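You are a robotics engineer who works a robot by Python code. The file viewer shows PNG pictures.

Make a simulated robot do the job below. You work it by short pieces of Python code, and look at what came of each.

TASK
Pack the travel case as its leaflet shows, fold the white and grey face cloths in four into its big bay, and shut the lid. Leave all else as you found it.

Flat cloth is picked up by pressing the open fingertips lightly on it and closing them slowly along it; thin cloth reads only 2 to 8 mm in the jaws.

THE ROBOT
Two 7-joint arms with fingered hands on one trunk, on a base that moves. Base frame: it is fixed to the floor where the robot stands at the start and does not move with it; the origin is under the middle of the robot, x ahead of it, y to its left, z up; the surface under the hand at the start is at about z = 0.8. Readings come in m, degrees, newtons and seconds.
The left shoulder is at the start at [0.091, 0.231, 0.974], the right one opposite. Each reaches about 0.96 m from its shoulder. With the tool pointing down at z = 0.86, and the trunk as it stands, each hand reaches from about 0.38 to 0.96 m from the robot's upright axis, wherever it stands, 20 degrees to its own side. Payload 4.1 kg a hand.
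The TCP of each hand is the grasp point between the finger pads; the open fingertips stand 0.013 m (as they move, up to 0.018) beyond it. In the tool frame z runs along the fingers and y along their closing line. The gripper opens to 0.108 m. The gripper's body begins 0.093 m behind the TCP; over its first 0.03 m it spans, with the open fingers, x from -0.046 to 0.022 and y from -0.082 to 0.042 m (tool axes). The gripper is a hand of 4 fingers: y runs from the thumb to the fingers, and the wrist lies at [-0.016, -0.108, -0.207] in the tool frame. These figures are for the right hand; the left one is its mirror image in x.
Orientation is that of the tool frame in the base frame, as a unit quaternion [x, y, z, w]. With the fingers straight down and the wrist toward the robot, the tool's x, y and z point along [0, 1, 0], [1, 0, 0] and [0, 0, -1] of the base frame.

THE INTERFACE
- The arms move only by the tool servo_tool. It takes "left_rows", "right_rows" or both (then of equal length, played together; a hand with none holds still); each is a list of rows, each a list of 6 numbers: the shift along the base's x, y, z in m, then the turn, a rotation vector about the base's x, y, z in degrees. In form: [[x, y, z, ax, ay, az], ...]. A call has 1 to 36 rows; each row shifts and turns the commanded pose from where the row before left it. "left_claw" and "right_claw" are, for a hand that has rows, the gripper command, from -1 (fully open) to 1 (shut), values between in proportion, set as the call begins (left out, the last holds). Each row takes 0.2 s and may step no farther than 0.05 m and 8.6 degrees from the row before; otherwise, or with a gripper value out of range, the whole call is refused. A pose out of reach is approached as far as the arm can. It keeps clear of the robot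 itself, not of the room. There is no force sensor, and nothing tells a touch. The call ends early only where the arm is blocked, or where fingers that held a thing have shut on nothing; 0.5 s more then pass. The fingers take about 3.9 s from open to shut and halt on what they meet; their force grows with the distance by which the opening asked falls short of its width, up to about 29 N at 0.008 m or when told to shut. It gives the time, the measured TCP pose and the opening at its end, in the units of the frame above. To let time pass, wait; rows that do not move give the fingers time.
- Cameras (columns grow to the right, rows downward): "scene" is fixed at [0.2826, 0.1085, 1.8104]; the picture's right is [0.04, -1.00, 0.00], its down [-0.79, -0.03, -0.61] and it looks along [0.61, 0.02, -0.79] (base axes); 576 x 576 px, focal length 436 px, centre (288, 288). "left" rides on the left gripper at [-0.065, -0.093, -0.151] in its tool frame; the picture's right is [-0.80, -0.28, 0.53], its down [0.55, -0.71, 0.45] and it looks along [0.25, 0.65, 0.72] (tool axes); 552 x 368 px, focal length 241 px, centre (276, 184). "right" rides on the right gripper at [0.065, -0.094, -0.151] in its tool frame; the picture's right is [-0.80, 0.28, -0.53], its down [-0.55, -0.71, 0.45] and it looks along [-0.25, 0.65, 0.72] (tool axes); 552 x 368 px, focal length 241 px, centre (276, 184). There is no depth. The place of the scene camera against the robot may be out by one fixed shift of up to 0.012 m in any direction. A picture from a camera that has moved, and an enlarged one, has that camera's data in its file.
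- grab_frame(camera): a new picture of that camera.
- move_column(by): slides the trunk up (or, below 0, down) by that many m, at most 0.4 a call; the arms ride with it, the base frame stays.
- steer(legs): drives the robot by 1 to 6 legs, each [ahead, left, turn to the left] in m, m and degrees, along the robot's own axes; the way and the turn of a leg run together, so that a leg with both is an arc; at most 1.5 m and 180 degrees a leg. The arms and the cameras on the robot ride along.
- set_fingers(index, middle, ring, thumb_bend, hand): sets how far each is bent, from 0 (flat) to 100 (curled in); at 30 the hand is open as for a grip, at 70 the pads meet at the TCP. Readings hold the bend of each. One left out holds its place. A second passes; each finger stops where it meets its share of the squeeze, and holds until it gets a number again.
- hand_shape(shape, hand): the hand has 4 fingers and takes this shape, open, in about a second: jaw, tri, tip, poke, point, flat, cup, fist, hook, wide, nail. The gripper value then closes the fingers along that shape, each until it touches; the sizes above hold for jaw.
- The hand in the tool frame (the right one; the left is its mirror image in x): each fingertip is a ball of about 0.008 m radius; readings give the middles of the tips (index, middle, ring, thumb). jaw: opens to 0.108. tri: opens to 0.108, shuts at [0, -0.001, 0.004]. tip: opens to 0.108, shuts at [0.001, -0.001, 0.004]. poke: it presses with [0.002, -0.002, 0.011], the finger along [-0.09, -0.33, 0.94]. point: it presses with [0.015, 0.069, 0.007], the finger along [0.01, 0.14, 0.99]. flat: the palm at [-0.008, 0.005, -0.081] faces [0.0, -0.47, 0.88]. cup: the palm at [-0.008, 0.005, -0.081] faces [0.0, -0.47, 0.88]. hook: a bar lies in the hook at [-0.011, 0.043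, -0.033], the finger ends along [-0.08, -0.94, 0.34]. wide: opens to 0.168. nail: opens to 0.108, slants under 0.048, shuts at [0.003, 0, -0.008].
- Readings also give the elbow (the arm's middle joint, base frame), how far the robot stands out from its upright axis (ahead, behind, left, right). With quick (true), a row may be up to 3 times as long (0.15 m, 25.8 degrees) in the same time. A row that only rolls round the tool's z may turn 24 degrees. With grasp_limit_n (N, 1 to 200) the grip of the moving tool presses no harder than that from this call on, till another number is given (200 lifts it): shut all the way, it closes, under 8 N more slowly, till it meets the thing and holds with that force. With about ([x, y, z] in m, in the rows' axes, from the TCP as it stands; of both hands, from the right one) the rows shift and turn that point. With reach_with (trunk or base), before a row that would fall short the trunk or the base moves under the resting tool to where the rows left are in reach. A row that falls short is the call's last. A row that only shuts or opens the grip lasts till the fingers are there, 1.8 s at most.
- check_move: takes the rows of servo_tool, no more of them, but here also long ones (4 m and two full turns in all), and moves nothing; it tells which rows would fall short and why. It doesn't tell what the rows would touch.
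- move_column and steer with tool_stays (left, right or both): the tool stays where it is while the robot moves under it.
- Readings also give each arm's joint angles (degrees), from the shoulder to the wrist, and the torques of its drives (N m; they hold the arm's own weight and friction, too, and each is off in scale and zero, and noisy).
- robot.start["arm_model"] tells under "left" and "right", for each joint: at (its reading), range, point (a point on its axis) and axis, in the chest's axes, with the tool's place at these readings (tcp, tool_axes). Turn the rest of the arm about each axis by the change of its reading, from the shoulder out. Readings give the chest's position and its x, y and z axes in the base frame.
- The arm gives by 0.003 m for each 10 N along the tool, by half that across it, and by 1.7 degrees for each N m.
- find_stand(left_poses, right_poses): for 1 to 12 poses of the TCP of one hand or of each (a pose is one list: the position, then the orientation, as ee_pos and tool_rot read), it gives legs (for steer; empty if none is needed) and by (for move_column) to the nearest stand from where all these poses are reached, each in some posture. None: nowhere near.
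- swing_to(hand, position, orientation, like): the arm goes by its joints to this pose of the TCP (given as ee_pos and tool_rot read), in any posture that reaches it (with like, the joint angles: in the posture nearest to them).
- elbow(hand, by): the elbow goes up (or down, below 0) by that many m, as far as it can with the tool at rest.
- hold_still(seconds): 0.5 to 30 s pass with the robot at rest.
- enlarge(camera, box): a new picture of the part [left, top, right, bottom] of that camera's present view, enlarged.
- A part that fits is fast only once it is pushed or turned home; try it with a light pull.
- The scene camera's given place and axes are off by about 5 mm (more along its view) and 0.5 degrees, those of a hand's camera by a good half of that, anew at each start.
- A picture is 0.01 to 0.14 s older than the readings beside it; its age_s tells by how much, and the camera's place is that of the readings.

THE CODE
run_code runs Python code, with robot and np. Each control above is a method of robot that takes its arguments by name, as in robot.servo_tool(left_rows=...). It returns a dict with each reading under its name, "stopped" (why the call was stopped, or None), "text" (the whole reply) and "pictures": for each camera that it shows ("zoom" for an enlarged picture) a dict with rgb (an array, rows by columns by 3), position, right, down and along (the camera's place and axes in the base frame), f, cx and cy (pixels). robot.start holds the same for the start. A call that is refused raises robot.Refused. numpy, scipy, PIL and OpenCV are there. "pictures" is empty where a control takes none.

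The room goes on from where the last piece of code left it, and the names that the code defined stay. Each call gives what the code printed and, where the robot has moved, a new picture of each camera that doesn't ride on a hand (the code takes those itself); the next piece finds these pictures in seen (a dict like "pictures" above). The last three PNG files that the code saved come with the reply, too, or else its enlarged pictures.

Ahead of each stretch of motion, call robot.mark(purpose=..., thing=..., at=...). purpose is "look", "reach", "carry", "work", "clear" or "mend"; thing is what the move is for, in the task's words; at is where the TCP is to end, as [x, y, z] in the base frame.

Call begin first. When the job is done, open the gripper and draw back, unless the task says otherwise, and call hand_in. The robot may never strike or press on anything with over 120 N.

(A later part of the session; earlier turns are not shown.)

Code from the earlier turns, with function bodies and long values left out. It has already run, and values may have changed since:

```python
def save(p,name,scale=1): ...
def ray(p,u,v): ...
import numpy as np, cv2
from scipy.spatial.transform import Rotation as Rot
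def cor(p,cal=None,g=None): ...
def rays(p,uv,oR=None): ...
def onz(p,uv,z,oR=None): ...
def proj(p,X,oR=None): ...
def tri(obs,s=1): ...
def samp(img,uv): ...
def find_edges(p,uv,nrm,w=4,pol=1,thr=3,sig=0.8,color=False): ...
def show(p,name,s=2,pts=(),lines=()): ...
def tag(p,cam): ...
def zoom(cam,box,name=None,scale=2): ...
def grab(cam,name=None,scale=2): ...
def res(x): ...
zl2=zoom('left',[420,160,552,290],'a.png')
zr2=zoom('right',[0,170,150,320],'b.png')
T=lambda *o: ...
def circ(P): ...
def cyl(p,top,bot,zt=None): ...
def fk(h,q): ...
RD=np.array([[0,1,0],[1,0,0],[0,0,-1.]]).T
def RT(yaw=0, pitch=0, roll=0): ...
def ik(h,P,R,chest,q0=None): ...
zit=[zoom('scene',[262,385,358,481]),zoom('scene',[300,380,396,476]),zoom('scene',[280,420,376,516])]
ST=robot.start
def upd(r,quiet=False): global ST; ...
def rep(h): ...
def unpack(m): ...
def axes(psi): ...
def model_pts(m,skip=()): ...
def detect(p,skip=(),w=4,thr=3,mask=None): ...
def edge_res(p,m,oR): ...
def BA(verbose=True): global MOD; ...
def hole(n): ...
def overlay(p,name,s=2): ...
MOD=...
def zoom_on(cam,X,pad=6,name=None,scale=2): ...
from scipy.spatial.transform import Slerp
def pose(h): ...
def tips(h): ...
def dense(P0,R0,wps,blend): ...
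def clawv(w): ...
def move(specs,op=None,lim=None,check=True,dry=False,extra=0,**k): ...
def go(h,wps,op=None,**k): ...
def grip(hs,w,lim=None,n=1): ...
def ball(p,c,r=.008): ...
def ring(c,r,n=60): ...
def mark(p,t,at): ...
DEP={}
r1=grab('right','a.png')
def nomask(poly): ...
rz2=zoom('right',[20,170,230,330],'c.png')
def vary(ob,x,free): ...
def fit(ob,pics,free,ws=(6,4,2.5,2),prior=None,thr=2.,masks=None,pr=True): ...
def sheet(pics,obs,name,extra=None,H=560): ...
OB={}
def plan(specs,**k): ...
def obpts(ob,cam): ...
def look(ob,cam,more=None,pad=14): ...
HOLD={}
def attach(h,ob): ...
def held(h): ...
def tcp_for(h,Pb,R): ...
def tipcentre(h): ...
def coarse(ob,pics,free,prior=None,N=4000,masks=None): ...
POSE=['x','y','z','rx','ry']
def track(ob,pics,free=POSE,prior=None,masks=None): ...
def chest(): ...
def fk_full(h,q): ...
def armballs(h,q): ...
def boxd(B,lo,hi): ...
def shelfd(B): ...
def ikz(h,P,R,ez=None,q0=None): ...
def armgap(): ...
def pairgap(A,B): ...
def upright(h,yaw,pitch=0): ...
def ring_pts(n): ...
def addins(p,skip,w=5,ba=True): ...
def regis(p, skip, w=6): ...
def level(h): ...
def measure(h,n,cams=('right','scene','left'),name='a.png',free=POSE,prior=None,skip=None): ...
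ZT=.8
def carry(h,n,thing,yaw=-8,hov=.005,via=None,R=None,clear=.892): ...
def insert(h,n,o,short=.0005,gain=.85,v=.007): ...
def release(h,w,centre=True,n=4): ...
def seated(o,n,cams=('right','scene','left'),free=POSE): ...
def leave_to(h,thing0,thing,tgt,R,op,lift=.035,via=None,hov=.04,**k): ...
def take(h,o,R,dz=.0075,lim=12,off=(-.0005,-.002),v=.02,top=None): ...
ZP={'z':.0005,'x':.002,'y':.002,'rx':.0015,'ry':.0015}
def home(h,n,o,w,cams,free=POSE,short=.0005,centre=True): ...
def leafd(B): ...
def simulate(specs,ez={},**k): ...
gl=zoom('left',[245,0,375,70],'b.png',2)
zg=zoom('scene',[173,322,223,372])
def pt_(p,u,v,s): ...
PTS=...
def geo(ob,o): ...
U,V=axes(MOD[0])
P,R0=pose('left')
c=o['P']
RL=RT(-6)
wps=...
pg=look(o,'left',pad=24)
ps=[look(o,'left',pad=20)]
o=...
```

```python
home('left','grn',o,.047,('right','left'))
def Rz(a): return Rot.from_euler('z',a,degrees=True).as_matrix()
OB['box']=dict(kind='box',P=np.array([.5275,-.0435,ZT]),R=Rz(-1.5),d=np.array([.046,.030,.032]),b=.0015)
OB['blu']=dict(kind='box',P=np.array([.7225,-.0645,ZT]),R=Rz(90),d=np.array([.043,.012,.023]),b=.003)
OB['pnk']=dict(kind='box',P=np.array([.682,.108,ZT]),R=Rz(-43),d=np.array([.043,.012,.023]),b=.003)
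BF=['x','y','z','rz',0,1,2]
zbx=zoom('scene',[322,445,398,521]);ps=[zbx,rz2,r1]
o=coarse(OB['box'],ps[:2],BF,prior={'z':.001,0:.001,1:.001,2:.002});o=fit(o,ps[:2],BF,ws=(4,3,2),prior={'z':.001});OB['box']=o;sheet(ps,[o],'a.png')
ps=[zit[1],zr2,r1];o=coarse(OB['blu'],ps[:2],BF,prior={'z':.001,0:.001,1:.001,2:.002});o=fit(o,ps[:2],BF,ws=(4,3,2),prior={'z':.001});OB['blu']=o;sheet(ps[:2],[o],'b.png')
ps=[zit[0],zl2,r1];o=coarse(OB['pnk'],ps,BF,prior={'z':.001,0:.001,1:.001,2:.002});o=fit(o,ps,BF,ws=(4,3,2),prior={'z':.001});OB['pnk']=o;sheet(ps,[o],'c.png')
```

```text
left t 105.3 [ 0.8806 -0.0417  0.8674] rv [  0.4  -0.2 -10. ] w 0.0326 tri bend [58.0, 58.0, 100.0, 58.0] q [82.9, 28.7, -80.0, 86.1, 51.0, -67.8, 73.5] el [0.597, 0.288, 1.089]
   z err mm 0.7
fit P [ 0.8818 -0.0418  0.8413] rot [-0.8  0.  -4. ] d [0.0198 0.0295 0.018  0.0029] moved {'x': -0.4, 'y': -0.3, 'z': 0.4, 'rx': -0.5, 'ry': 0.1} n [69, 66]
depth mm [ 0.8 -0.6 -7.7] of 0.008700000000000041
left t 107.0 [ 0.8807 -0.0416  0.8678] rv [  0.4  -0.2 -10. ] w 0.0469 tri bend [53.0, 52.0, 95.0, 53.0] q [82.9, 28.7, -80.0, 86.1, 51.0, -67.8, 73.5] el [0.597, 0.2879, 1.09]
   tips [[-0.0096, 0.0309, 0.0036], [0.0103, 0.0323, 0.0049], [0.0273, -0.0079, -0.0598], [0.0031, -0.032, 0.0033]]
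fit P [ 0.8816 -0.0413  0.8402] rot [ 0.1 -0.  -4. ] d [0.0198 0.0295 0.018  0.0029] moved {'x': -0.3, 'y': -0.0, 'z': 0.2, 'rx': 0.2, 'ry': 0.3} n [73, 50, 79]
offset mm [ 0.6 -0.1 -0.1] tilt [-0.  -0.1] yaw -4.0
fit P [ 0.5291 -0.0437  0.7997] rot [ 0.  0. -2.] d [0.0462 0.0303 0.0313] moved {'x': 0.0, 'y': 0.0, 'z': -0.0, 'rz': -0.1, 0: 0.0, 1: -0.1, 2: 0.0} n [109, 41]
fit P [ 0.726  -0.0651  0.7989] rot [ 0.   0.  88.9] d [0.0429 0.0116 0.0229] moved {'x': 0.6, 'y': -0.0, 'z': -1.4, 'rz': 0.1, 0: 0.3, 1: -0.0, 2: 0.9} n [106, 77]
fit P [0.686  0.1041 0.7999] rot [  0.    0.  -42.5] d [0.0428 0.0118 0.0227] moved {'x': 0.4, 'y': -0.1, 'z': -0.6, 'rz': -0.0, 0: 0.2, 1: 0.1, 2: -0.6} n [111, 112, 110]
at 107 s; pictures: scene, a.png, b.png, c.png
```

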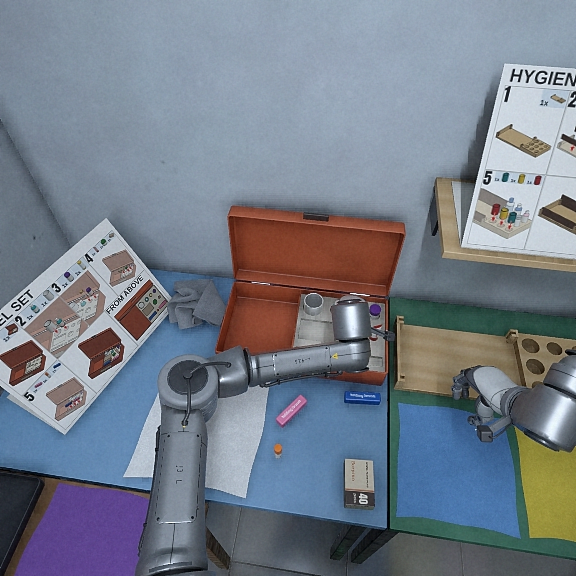

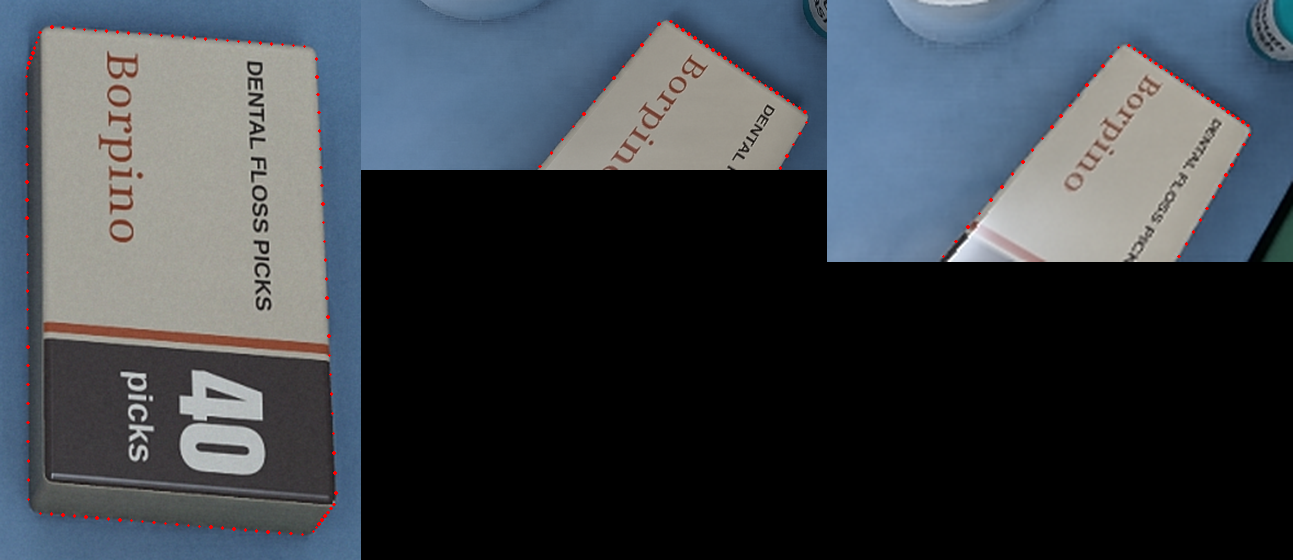

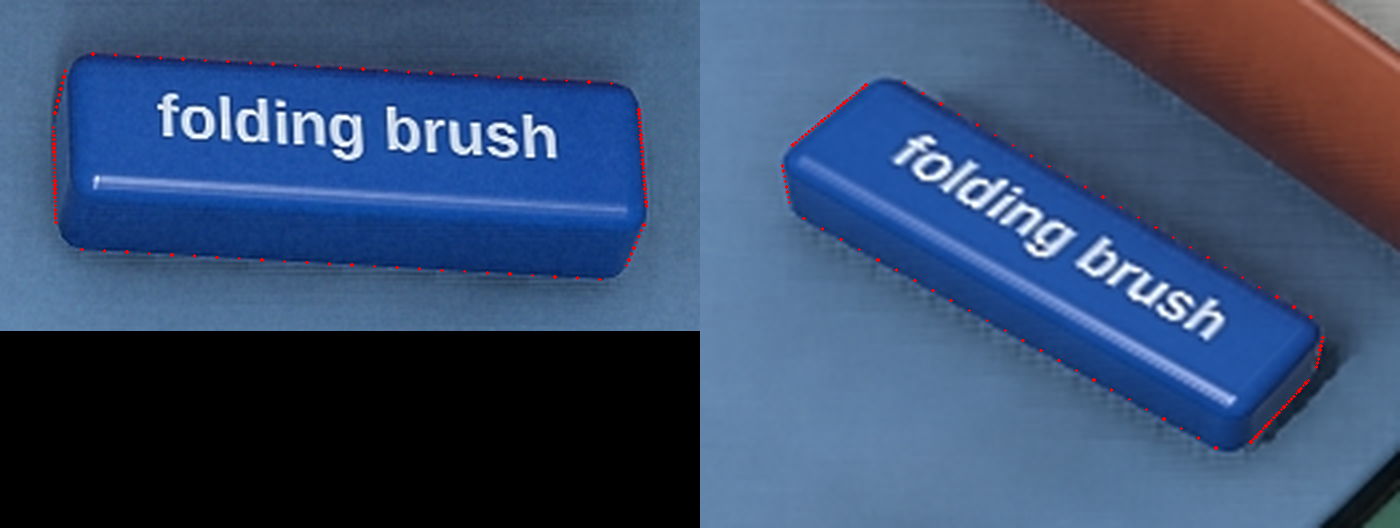

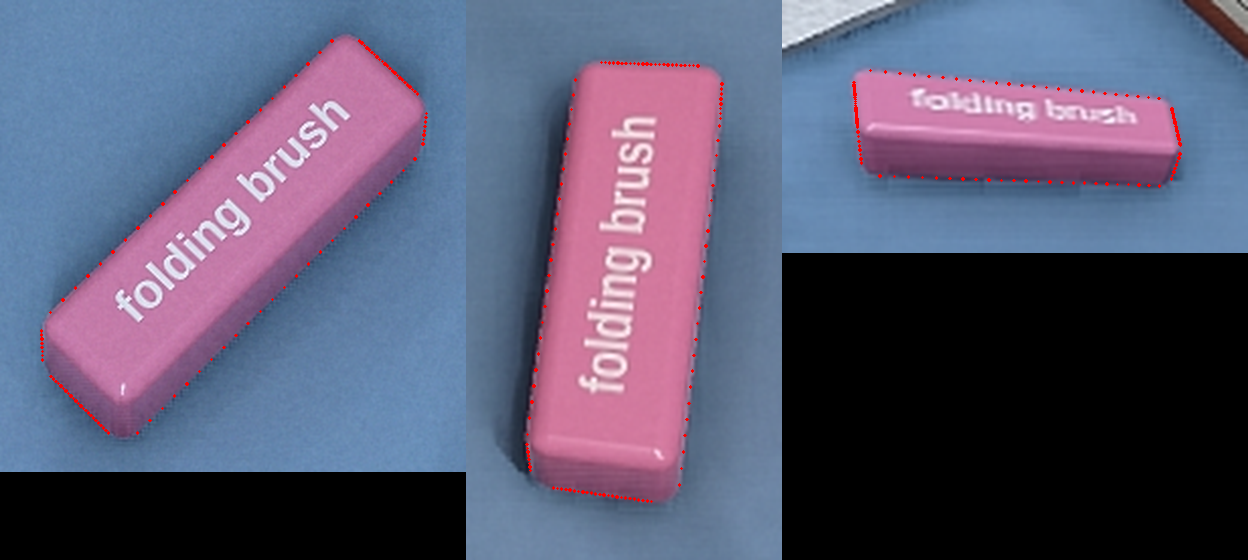

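```python
def yawof(R): return np.degrees(np.arctan2(R[1,0],R[0,0]))
o=OB['box'];P,R0=pose('left');RL=RT(yawof(o['R'])-90)
tgt=np.r_[o['P'][:2],o['P'][2]+o['d'][2]-.008+.0036]-RL@[.022,-.001,0]
wps=[(P+[0,0,.05],R0),(np.array([.76,-.02,.925]),RT(-30)),(tgt+[0.005,0,.075],RL),(tgt+[0,0,.035],RL)]
simulate({'left':wps},blend=.03)
mark('reach','box of dental floss picks',tgt)
go('left',[(P+[0,0,.022],R0)],v=.02)
go('left',wps,blend=.03,op=.08)
pb_=look(o,'left',pad=20);o=fit(o,[zbx,rz2,pb_],BF,ws=(7,4,3,2));OB['box']=o;sheet([pb_],[o],'a.png')
```

```text
left n 16 ikerr 0.0 shelf 0.134 leaf 0.253 lowest 0.985 q [ 77.  46. -81. 142.  63. -50.  26.]
arms gap 0.143
left t 107.8 [ 0.8809 -0.0414  0.889 ] rv [  0.4  -0.2 -10. ] w 0.0469 tri bend [53.0, 52.0, 95.0, 53.0] q [84.3, 29.3, -78.7, 86.6, 52.7, -69.2, 72.6] el [0.598, 0.289, 1.101]
   err mm [ 0.2  0.2 -0.8]
left t 111.2 [ 0.5059 -0.0432  0.862 ] rv [  0.5  -0.2 -91.8] w 0.0768 tri bend [40.0, 40.0, 95.0, 43.0] q [78.1, 46.5, -80.8, 143.2, 63.1, -50.7, 27.3] el [0.561, 0.405, 1.09]
   err mm [-1.2  0.7  0.4]
fit P [ 0.5296 -0.044   0.7974] rot [ 0.  0. -2.] d [0.0462 0.0304 0.0315] moved {'x': 0.5, 'y': -0.3, 'z': -2.3, 'rz': -0.0, 0: 0.0, 1: 0.1, 2: 0.2} n [109, 42, 66]
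at 111 s; pictures: scene, a.png
```

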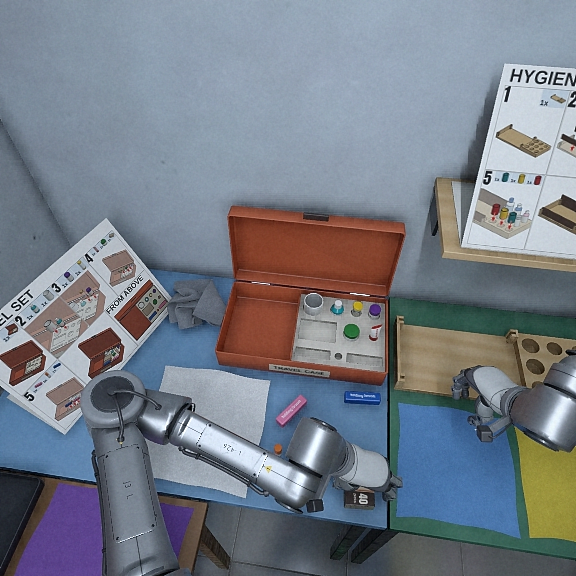

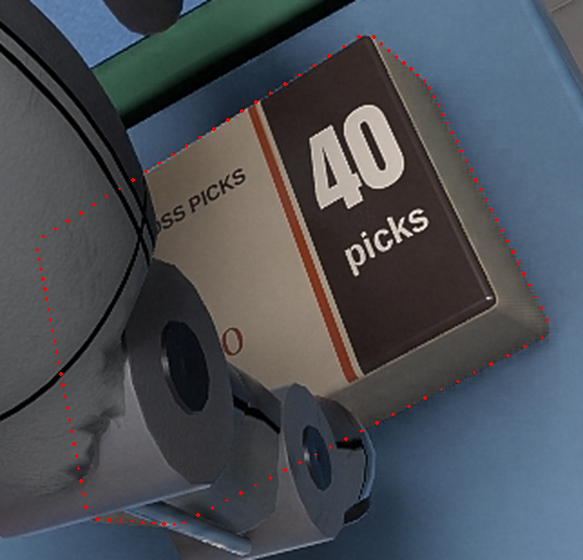

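```python
save(pb_,'a.png',2);save(zbx,'b.png',1.5)
```

```text
at 111 s; pictures: a.png, b.png
```

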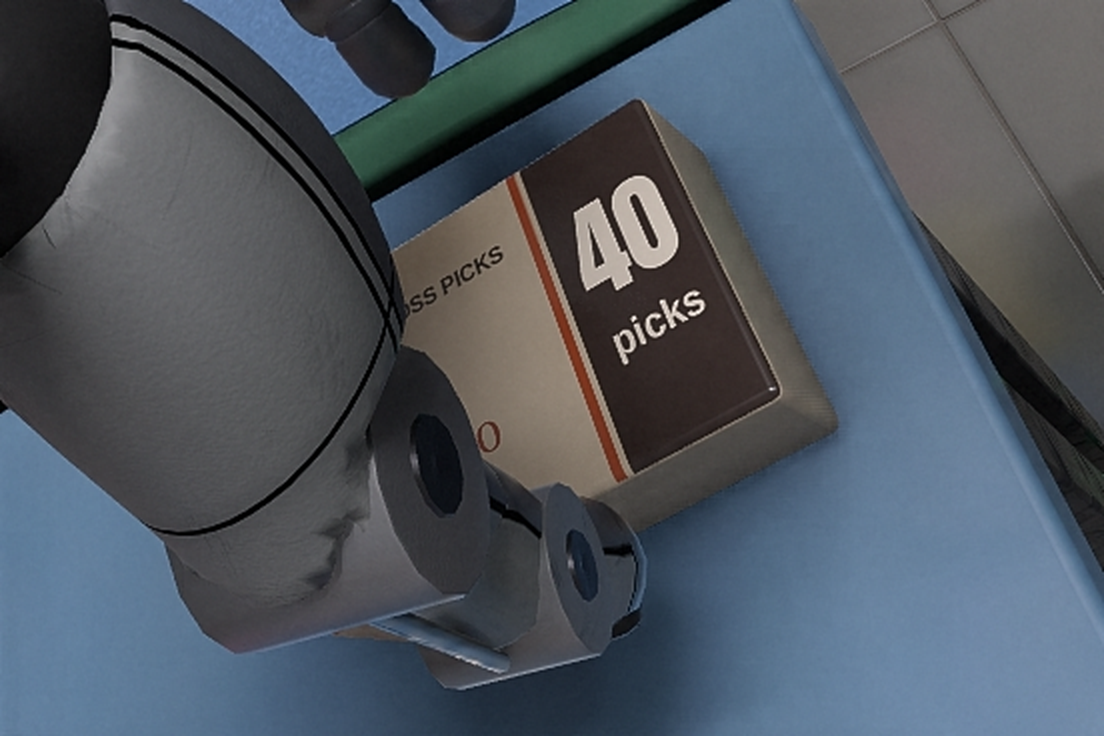

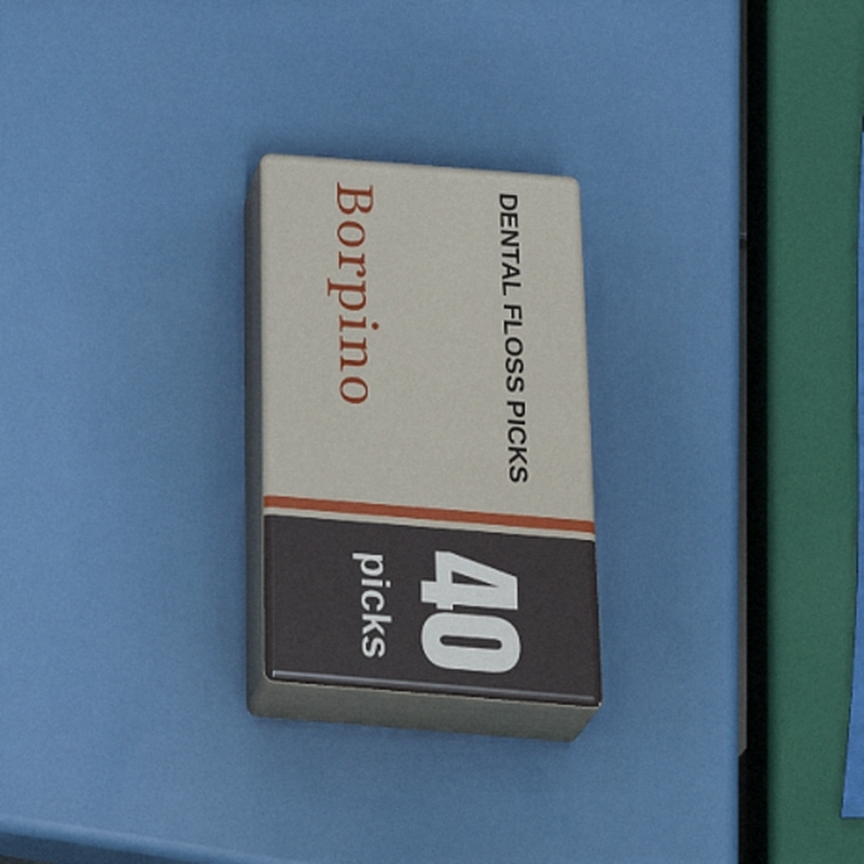

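```python
new=[[pt_(pb_,a,b,2),pt_(zbx,c,d,1.5)] for a,b,c,d in((636,473,263,513),(520.5,169,594,541),(617,291,421,583),(573,213,517,578),(587,291,435,551))]
for t in new: print(tri(t))
PTS+=new;BA()
for t in new: print(tri(t))
o=fit(OB['box'],[zbx,rz2,pb_],BF,ws=(7,4,3,2));OB['box']=o
RL=RT(yawof(o['R'])-90);tgt=np.r_[o['P'][:2],o['P'][2]+o['d'][2]-.008+.0036]-RL@[.022,-.001,0]
go('left',[(tgt,RL)],v=.02);grip('left',0,lim=14)
FB=POSE+['rz']
ps=[look(o,'left',pad=20),look(o,'scene')];o=track(o,ps,FB,prior={'z':.0005,'rx':.001,'ry':.001,'rz':.002});sheet(ps,[o],'a.png');attach('left',o)
```

```text
(array([ 0.5128, -0.0133,  0.8268]), [0.1, 0.1])
(array([ 0.51  , -0.0733,  0.8286]), [0.1, 0.1])
(array([ 0.502 , -0.0412,  0.8285]), [0.3, 0.3])
(array([ 0.5034, -0.0586,  0.829 ]), [0.3, 0.3])
(array([ 0.5073, -0.0441,  0.8287]), [0.1, 0.1])
scene [ 0.24  0.44 -0.16] [4.  6.  4.7] sd [1.4 1.7 1.4]
left [-0.36  0.02 -0.11] [-0.6 -1.2  2.2] sd [1.  0.8 1.3]
right [0.15 0.13 0.1 ] [ 2.3 -0.3  3.5] sd [1.  0.9 1.3]
grp {'l28': ([0.0, 0.01, 0.02], [-0.1, 0.2, -0.1]), 'l31': ([-0.0, 0.02, 0.02], [-0.3, 0.1, -0.0]), 'l34': ([-0.01, 0.01, -0.02], [-0.2, -0.2, 0.1]), 'l46': ([0.01, 0.0, 0.0], [-0.1, 0.2, -0.0]), 'r0': ([-0.02, -0.01, 0.02], [0.1, -0.2, 0.1]), 'r2': ([-0.01, -0.01, -0.0], [0.0, -0.1, 0.0]), 'r4': ([0.01, -0.0, -0.0], [0.0, -0.0, -0.0]), 'r7': ([0.01, -0.0, -0.01], [0.1, 0.0, 0.0])}
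med [0.11, 0.08, 0.07, 0.07, 0.06, 0.09, 0.06, 0.07, 0.12]
psi -5.92 zt 0.849 sd [1.7 0.6 0.6]
{'cup': [0.9613, 0.0566, 0.0261], 'mw': [0.9547, -0.008, 0.0182], 'yel': [0.9494, -0.0587, 0.0142], 'pur': [0.9445, -0.1054, 0.0162], 'grn': [0.8808, -0.0416, 0.0212], 'tube': [0.8749, -0.0982, 0.0117], 'org': [0.8161, -0.0067, 0.0097]} {'box': [0.8896, 0.0439, 0.0318, 0.0478], 'blu': [0.8226, 0.0569, 0.0133, 0.0443], 'pnk': [0.8094, -0.0703, 0.0133, 0.0443]}
(array([ 0.5136, -0.0141,  0.8231]), [0.1, 0.1])
(array([ 0.5103, -0.0741,  0.8268]), [0.2, 0.2])
(array([ 0.5024, -0.042 ,  0.826 ]), [0.2, 0.2])
(array([ 0.5037, -0.0594,  0.8269]), [0.1, 0.1])
(array([ 0.5077, -0.0449,  0.8263]), [0.0, 0.0])
fit P [ 0.5297 -0.0445  0.7975] rot [ 0.  0. -2.] d [0.0465 0.0305 0.03  ] moved {'x': 0.1, 'y': -0.5, 'z': 0.1, 'rz': -0.0, 0: 0.3, 1: 0.1, 2: -1.5} n [107, 42, 55]
left t 112.2 [ 0.5082 -0.0451  0.8227] rv [ -0.5  -0.1 -92.3] w 0.0768 tri bend [40.0, 40.0, 95.0, 43.0] q [72.3, 44.5, -84.2, 140.2, 57.1, -49.4, 24.7] el [0.556, 0.405, 1.057]
   err mm [ 0.5 -0.4 -0.4]
left t 113.9 [ 0.5085 -0.0449  0.8229] rv [ -0.4  -0.2 -92.3] w 0.0544 tri bend [50.0, 50.0, 98.0, 49.0] q [72.3, 44.5, -84.2, 140.2, 57.0, -49.4, 24.7] el [0.556, 0.405, 1.057]
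   tips [[-0.0094, 0.0352, 0.0054], [0.0094, 0.0353, 0.0038], [0.0273, -0.0067, -0.0653], [0.0045, -0.0366, 0.0034]]
fit P [ 0.5293 -0.0465  0.7965] rot [-1.8  1.2 -2. ] d [0.0465 0.0305 0.03  ] moved {'x': -0.0, 'y': -0.5, 'z': -0.8, 'rx': -0.6, 'ry': 0.7, 'rz': -0.1} n [75, 71]
at 114 s; pictures: scene, a.png
```

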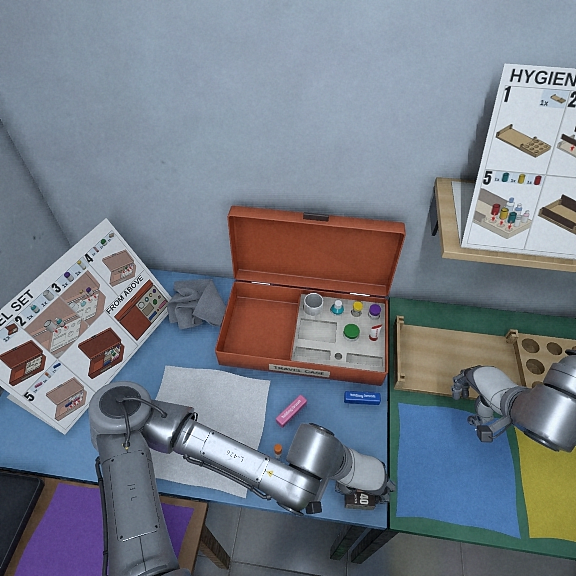

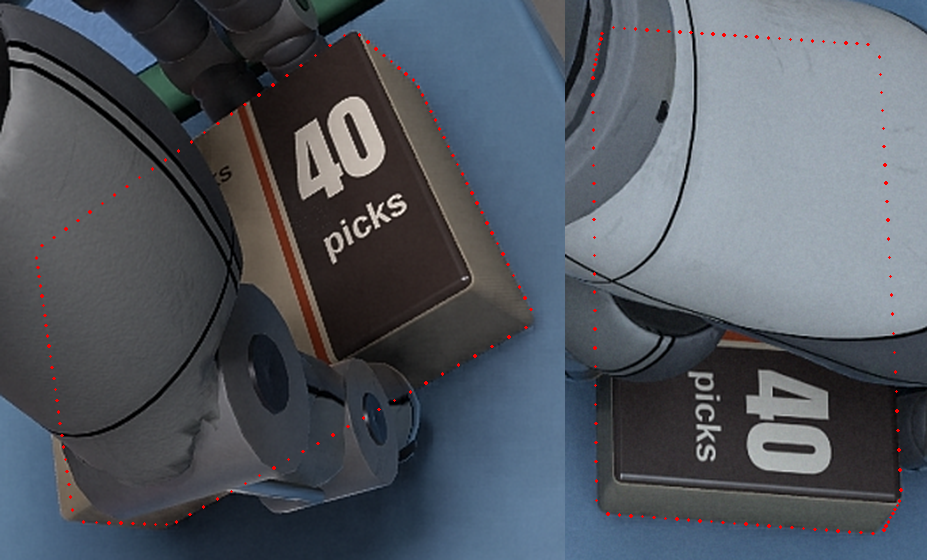

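```python
o=dict(OB['box']);o['d']=np.array([.0462,.0303,.0313]);o['P']=np.array([.529,-.0455,.7995]);o['R']=Rz(-2)
o=track(o,ps,['x','y','rz'],prior={'rz':.002});attach('left',o)
def aligned(h,yaw_obj): return Rz(yaw_obj)@HOLD[h][2].T
psi=np.degrees(MOD[0]);R=aligned('left',psi+90);H_=hole('box');P,R0=pose('left');print(np.degrees(Rot.from_matrix(R@RD.T).as_rotvec()))
Rm=Slerp([0,1],Rot.from_matrix([R0,R]))([.05,.85]).as_matrix()
wps=[(P+[.012,-.008,.075],Rm[0]),(tcp_for('left',[.76,.025,.892],Rm[1]),Rm[1]),(tcp_for('left',np.r_[H_[:2]-.002*U,.89],R),R),(tcp_for('left',H_+[0,0,.006],R),R)]
simulate({'left':wps},blend=.025,ez={'left':1.1})
mark('carry','box of dental floss picks',tcp_for('left',H_-[0,0,DEP['box']],R))
go('left',wps,blend=.025)
SK=('cup','mw','yel','pur','tube','grn','box')
for c in('left','right'): regis(zoom_on(c,model_pts(MOD,SK)[0]),SK)
o=measure('left','box',free=FB,prior={'z':.001,'x':.002,'y':.002,'rx':.002,'ry':.002,'rz':.002})
zoom_on('right',np.array([[.85,.1,.85],[.98,.1,.93],[.98,-.03,.93],[.85,-.03,.85]]),name='b.png')
```

```text
fit P [ 0.5287 -0.045   0.7995] rot [ 0.   0.  -1.5] d [0.0462 0.0303 0.0313] moved {'x': -0.0, 'y': 0.1, 'rz': -0.2} n [68, 58]
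[-0.1279 -0.3392 -6.7517]
left n 18 ikerr 0.0 shelf 0.182 leaf 0.242 lowest 0.959 q [ 82.  36. -80.  90.  52. -67.  73.]
arms gap 0.145
left t 118.0 [0.8873 0.0243 0.8786] rv [-0.2 -0.2 -6.6] w 0.0537 tri bend [50.0, 50.0, 100.0, 50.0] q [79.6, 35.9, -76.3, 90.9, 50.4, -69.4, 72.3] el [0.586, 0.34, 1.086]
   err mm [-0.6  0.5  0.2]
regis 102 [ 0.04  0.01 -0.12] [-0.4  0.8  0.4] 0.22
regis 96 [ 0.05  0.01 -0.  ] [ 0.   0.4 -0. ] 0.14
fit P [0.888  0.0439 0.8548] rot [ 0.8  1.9 84.3] d [0.0462 0.0303 0.0313] moved {'x': -0.5, 'y': -0.1, 'z': 0.2, 'rx': 0.0, 'ry': 0.7, 'rz': 0.3} n [82, 65, 69]
offset mm [-1.6 -0.1  5.8] tilt deg [1.7 0.6] yaw 84.3
at 118 s; pictures: scene, a.png, b.png
```

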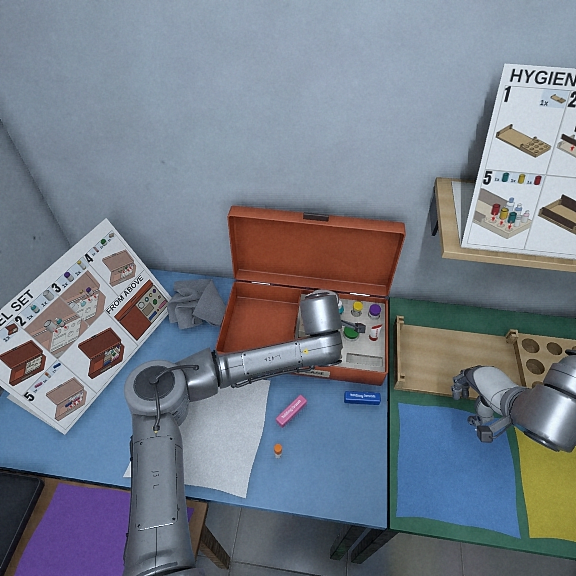

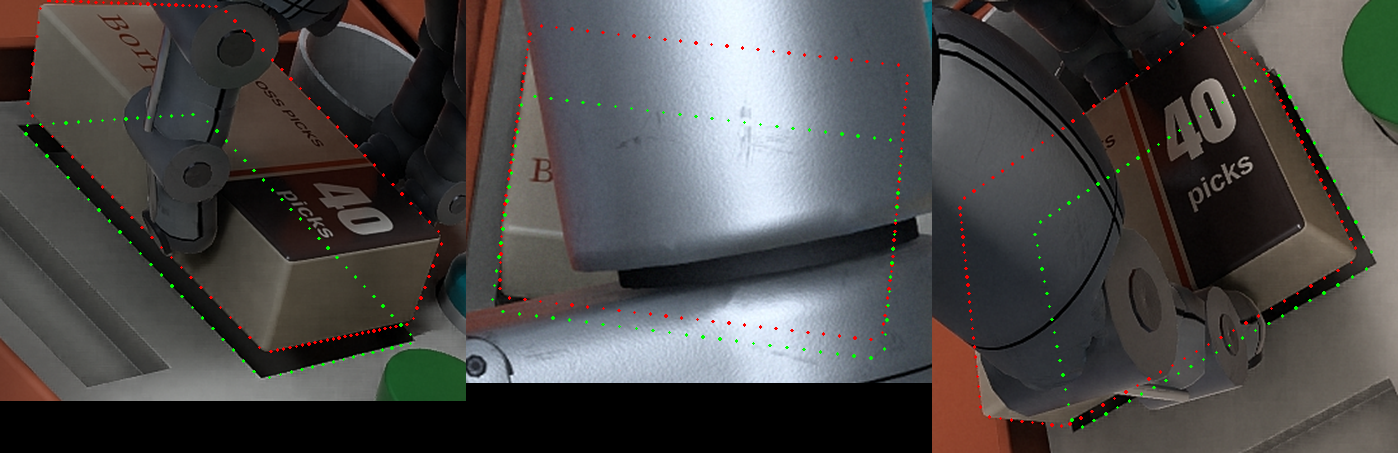

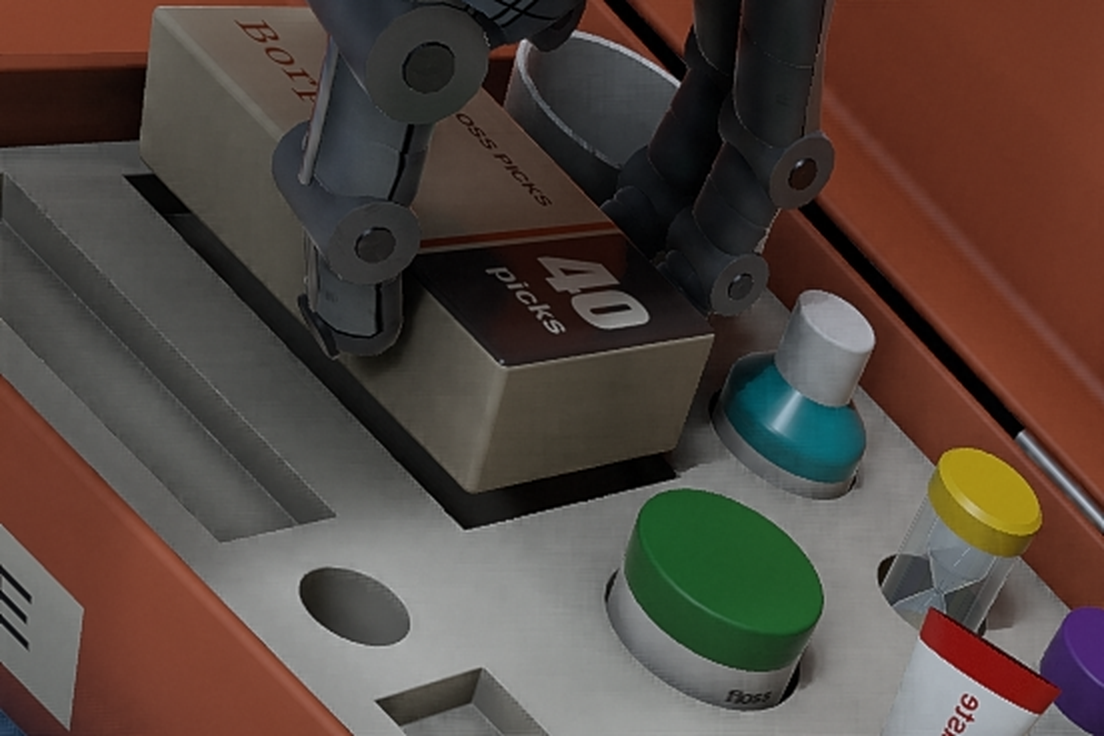

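```python
def insert2(h,n,R,short=.001,gain=.9):
    P,R0=pose(h);H_=hole(n);o=held(h);Pb=o['P']+(H_-o['P'])*gain;Pb[2]=H_[2]+.0025
    T1=tcp_for(h,Pb,R);d=T1-P;rv=np.degrees(Rot.from_matrix(R@R0.T).as_rotvec());rem=-(DEP[n]+.0025-short)+.005;k=int(np.ceil(-rem/.006))
    rows=[np.r_[d*.6,rv*.6],np.r_[d*.4,rv*.4],[0,0,-.002,0,0,0],[0,0,-.003,0,0,0]]+[[0,0,rem/k,0,0,0]]*k
    upd(robot.servo_tool(**{h+'_rows':[[float(x) for x in r] for r in rows]}));rep(h)
def home2(h,n,R,w,cams,short=.001,free=FB):
    insert2(h,n,R,short)
    o=held(h);ps=[look(o,c,ring_pts(n)) for c in cams];o=track(o,ps,free,prior={k:.001 for k in free});print('depth mm',((o['P']-hole(n))*1000).round(1),'of',DEP[n],np.degrees(o['R'][:2,2]).round(1))
    if o['P'][2]<hole(n)[2]-DEP[n]+short+.002:
        o=release(h,w);seated(o,n,free=free)
    else: sheet(ps,[o],'a.png')
home2('left','box',aligned('left',psi+90),.066,('right','left'),short=.0015)
zoom_on('right',np.array([[.85,.1,.85],[.98,.1,.93],[.98,-.03,.93],[.85,-.03,.85]]),name='b.png')
```

```text
left t 119.5 [0.8887 0.024  0.8647] rv [ 0.6 -1.9 -6.6] w 0.0537 tri bend [50.0, 50.0, 100.0, 50.0] q [78.3, 35.4, -77.2, 91.0, 46.7, -68.8, 73.6] el [0.585, 0.339, 1.076]
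fit P [0.8892 0.0413 0.8459] rot [-3.7  2.  83.2] d [0.0462 0.0303 0.0313] moved {'x': -0.5, 'y': -0.8, 'z': 0.8, 'rx': -1.2, 'ry': -1.1, 'rz': -0.9} n [69, 55]
depth mm [-0.4 -2.6 -3.1] of 0.009199999999999986 [-0.9  3.7]
at 120 s; pictures: scene, a.png, b.png
```

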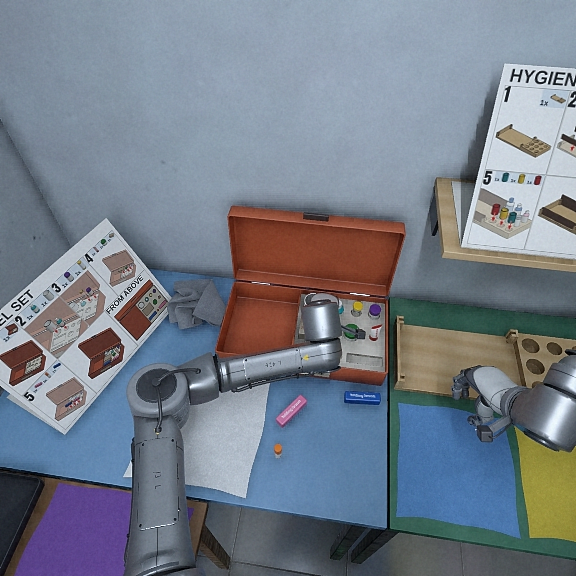

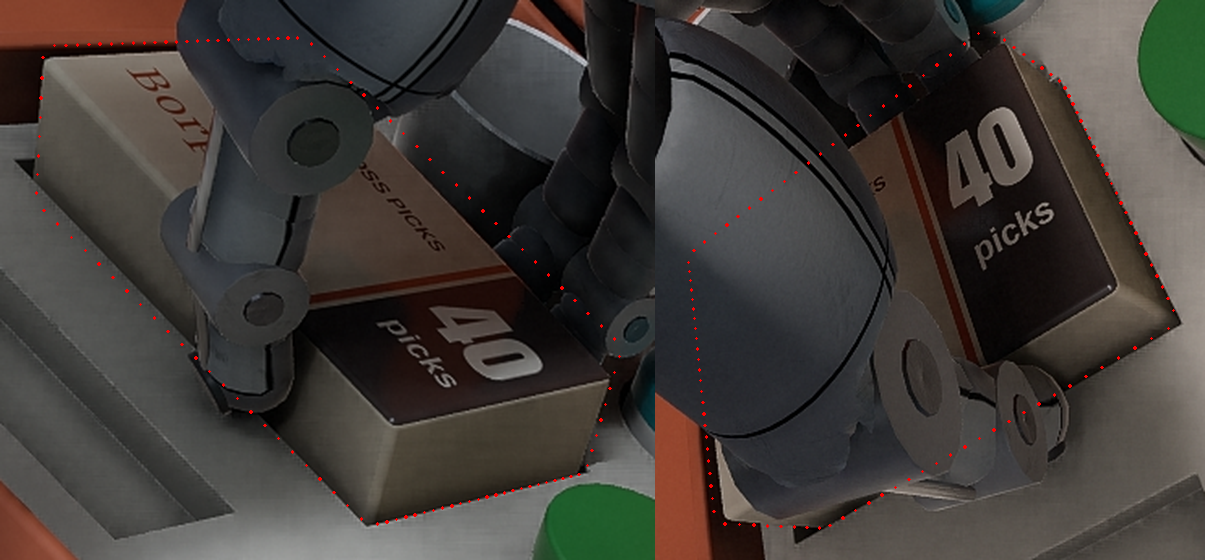

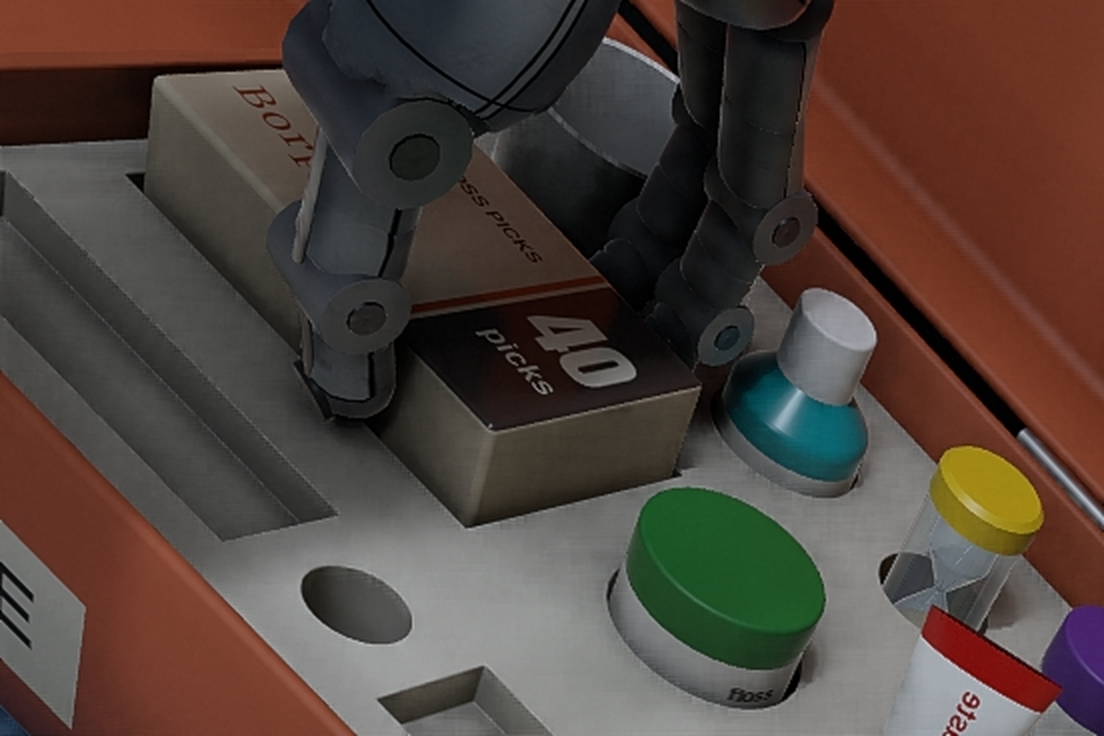

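```python
def abovemask(o,ps):
    out=[]
    for p in ps:
        oo=dict(o);oo['cvis']={};k=geo(oo,cor(p)[0])[0][:,2]>MOD[1]+.003;out.append(lambda uv,k=k:k)
    return out
def check_in(o,n,cams,free=FB):
    ps=[look(o,c,ring_pts(n)) for c in cams];o=track(o,ps,free,prior={k:.001 for k in free},masks=abovemask(o,ps));sheet(ps,[o],'a.png')
    print(n,'offset from seat mm',((o['P']-hole(n)+[0,0,DEP[n]])*1000).round(1),'tilt',np.degrees(o['R'][:2,2]).round(1),'yaw',yawof(o['R']).round(1));return o
o=check_in(held('left'),'box',('right','left'))
if o['P'][2]<hole('box')[2]-.005:
    o=release('left',.066);OB['box']=check_in(o,'box',('right','left'))
    zoom_on('right',np.array([[.85,.1,.85],[.98,.1,.93],[.98,-.03,.93],[.85,-.03,.85]]),name='b.png')
```

```text
fit P [0.8903 0.0434 0.8407] rot [-1.3 -0.2 83.4] d [0.0462 0.0303 0.0313] moved {'x': -0.3, 'y': -0.2, 'z': 0.1, 'rx': -0.3, 'ry': -0.3, 'rz': -0.4} n [45, 28]
box offset from seat mm [ 0.7 -0.5  0.9] tilt [-0.9  0.7] yaw 83.4
left t 121.3 [0.8877 0.024  0.865 ] rv [ 0.6 -1.9 -6.6] w 0.0666 tri bend [45.0, 45.0, 95.0, 45.0] q [78.2, 35.5, -77.2, 91.2, 46.7, -69.0, 73.7] el [0.585, 0.34, 1.076]
   tips [[-0.0099, 0.0411, 0.0034], [0.009, 0.0412, 0.005], [0.0269, -0.0076, -0.0602], [0.0046, -0.0409, 0.0032]]
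fit P [0.8891 0.0431 0.8396] rot [ 0.   0.  83.5] d [0.0462 0.0303 0.0313] moved {'x': -0.0, 'y': -0.2, 'z': -0.1, 'rx': 0.0, 'ry': -0.4, 'rz': -0.5} n [47, 25]
box offset from seat mm [-0.5 -0.8 -0.2] tilt [ 0. -0.] yaw 83.5
at 121 s; pictures: scene, a.png, b.png
```

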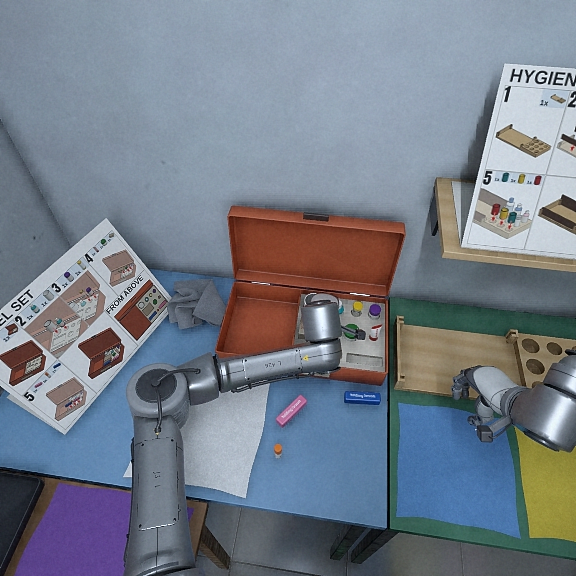

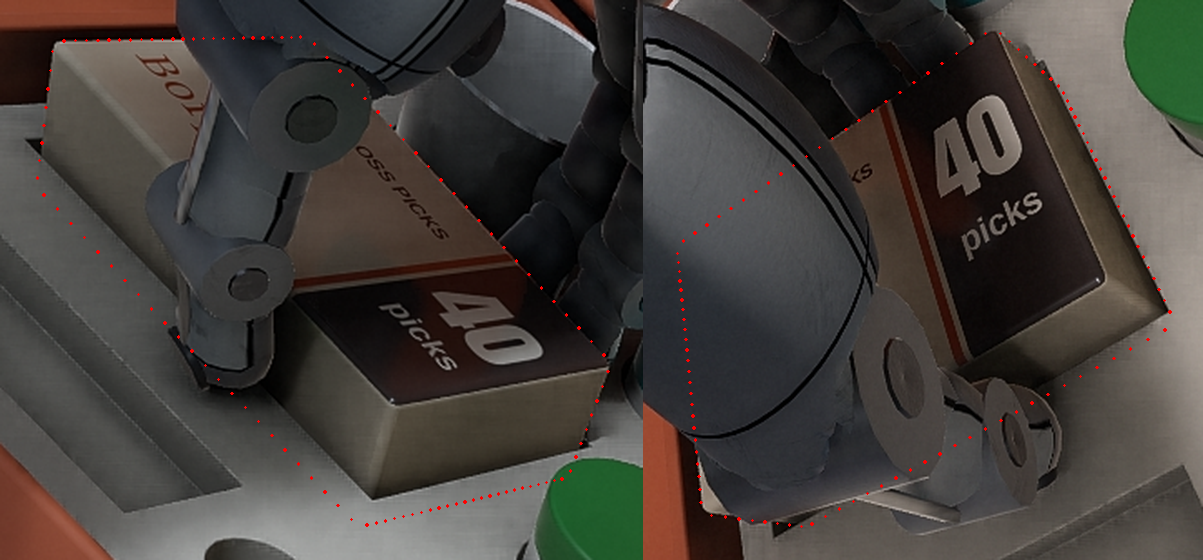

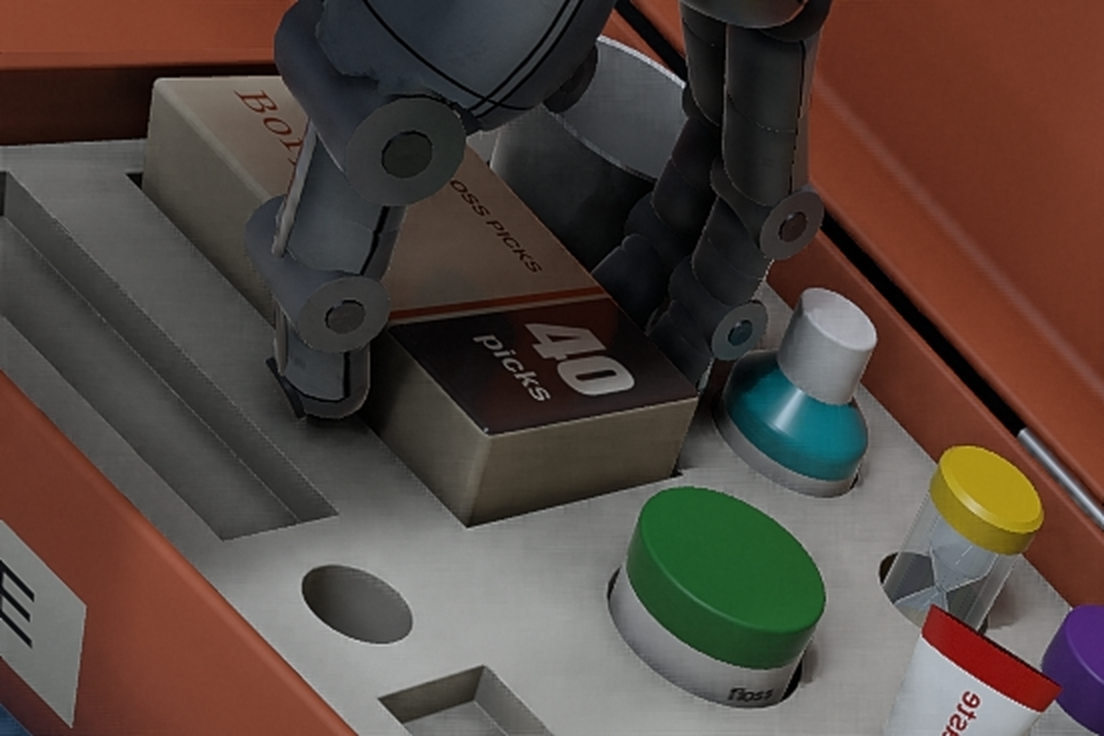

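```python
o=fit(OB['pnk'],[zit[0],zl2,r1],['x','y','z','rz'],ws=(4,3,2));OB['pnk']=o
P,R0=pose('left');mark('clear','box of dental floss picks',P+[0,0,.035])
go('left',[(P+[-.001,0,.034],R0)],v=.02)
P,R0=pose('left');RR=RT(yawof(o['R'])+90)
def boxgrip(o,R,dz=.0065,y=-.0015): return np.r_[o['P'][:2],o['P'][2]+o['d'][2]-dz+.004]-R@[0,y,0]
tgt=boxgrip(o,RR)
sp={'left':[(P+[-.03,.05,.03],R0),(np.array([.70,.34,.96]),RT(-25))],'right':[(np.array([.63,-.14,.95]),RT(22)),(tgt+[-.005,-.015,.07],RR),(tgt+[0,0,.03],RR)]}
simulate(sp,blend=.03,ez={'left':1.15,'right':1.13})
```

```text
fit P [0.6859 0.1037 0.7999] rot [  0.    0.  -42.5] d [0.0428 0.0118 0.0227] moved {'x': -0.1, 'y': -0.4, 'z': 0.0, 'rz': -0.0} n [111, 112, 109]
left t 122.3 [0.8866 0.0239 0.899 ] rv [ 0.6 -1.9 -6.6] w 0.0666 tri bend [45.0, 45.0, 95.0, 45.0] q [81.4, 36.8, -76.4, 92.6, 50.2, -70.7, 73.1] el [0.586, 0.342, 1.098]
   err mm [-0.1 -0.1  0. ]
left n 12 ikerr 0.0 shelf 0.193 leaf 0.218 lowest 1.026 q [ 50.  91. -44. 128.  79. -56.  32.]
right n 12 ikerr 0.0 shelf 0.146 leaf 0.386 lowest 0.973 q [  88.   33.  -81.   95. -112.   52. -138.]
arms gap 0.159
at 122 s; pictures: scene
```

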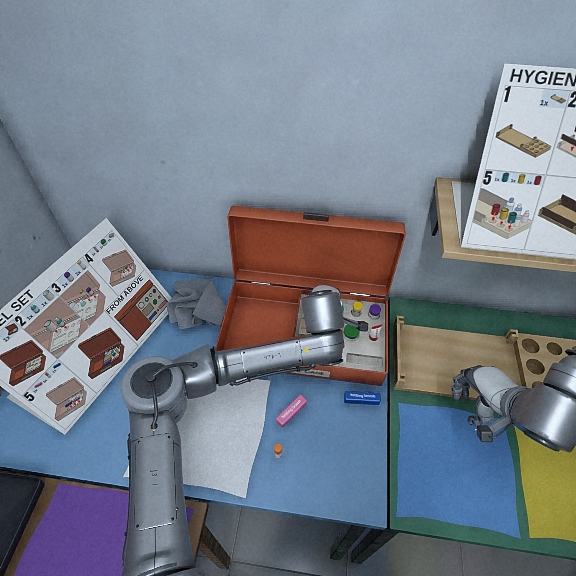

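```python
mark('reach','pink folding brush',tgt)
move(sp,blend=.03,op={'right':.040})
pp=look(o,'right',pad=20);o=fit(o,[zit[0],zl2,r1,pp,look(o,'left')],['x','y','z','rz'],ws=(7,4,3,2));OB['pnk']=o;sheet([pp],[o],'b.png')
o2=fit(o,[pp],['x','y','rz'],ws=(7,4,3,2))
```

```text
left t 125.8 [0.6997 0.3396 0.959 ] rv [ -0.1  -0.2 -25.3] w 0.0666 tri bend [45.0, 45.0, 95.0, 45.0] q [68.2, 95.3, -66.7, 129.8, 78.3, -48.2, 34.4] el [0.322, 0.595, 1.192]
   err mm [-0.3 -0.4 -1. ]
right t 125.8 [0.6866 0.107  0.8509] rv [-0.1  0.3 47.5] w 0.0398 tri bend [55.0, 55.0, 95.0, 56.0] q [83.1, 32.2, -74.3, 96.2, -114.6, 57.2, -140.8] el [0.592, -0.313, 1.101]
   err mm [-0.3  2.2  0.8]
fit P [0.6854 0.1041 0.7998] rot [  0.    0.  -42.6] d [0.0428 0.0118 0.0227] moved {'x': -0.5, 'y': 0.5, 'z': -0.0, 'rz': -0.1} n [60, 111, 111, 67, 106]
fit P [0.6857 0.1046 0.7998] rot [  0.    0.  -42.5] d [0.0428 0.0118 0.0227] moved {'x': 0.3, 'y': 0.4, 'rz': 0.1} n [87]
at 126 s; pictures: scene, b.png
```

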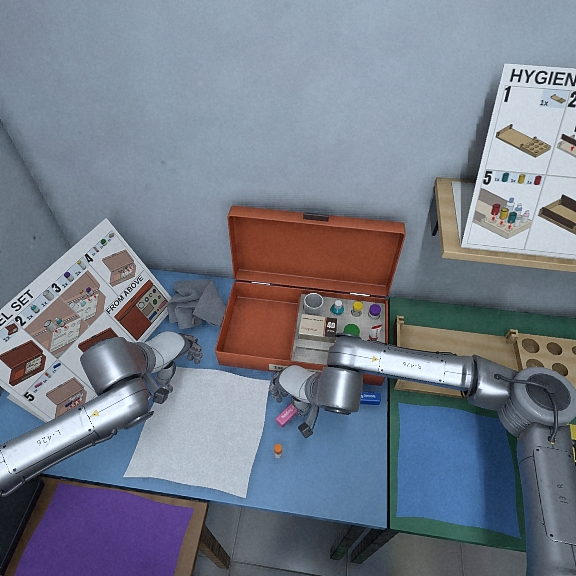

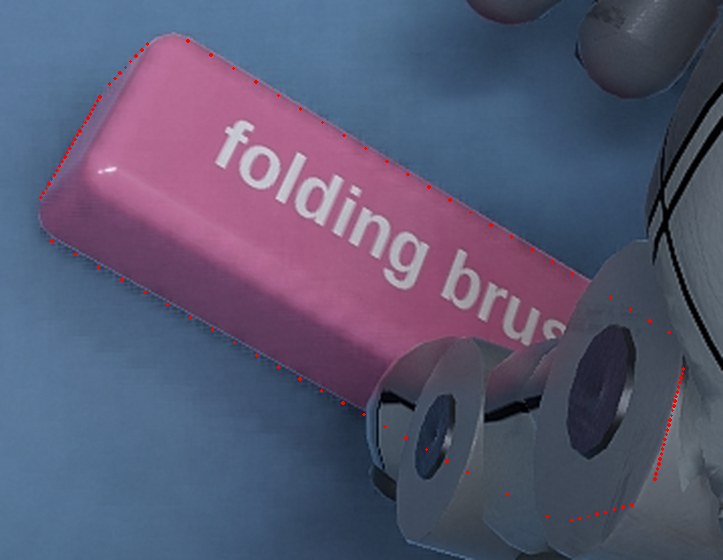

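```python
o=o2;RR=RT(yawof(o['R'])+90)
go('right',[(boxgrip(o,RR,dz=.007),RR)],v=.02);grip('right',0,lim=10)
PB={'z':.0005,'x':.002,'y':.002,'rx':.002,'ry':.002,'rz':.002}
ps=[look(o,'right',pad=20),look(o,'left'),look(o,'scene')];o=track(o,ps,FB,prior=PB);sheet(ps,[o],'a.png');attach('right',o)
```

```text
right t 126.9 [0.6865 0.1056 0.8185] rv [ 0.1 -0.3 47.5] w 0.0398 tri bend [55.0, 55.0, 95.0, 56.0] q [80.5, 31.5, -75.9, 96.0, -118.3, 55.0, -139.8] el [0.59, -0.314, 1.081]
   err mm [-0.2 -0.1 -1.1]
right t 128.6 [0.6867 0.1055 0.8188] rv [ 0.1 -0.3 47.5] w 0.019 tri bend [64.0, 64.0, 98.0, 62.0] q [80.5, 31.6, -75.9, 96.0, -118.3, 55.0, -139.8] el [0.59, -0.314, 1.081]
   tips [[0.0094, 0.0146, 0.0054], [-0.0091, 0.0164, 0.004], [-0.027, -0.0071, -0.0634], [-0.0013, -0.0203, 0.0027]]
fit P [0.6852 0.1044 0.8001] rot [ -0.4  -0.5 -40.2] d [0.0428 0.0118 0.0227] moved {'x': 0.3, 'y': 0.1, 'z': -0.2, 'rx': 0.4, 'ry': -0.9, 'rz': 0.3} n [49, 90, 55]
at 129 s; pictures: scene, a.png
```

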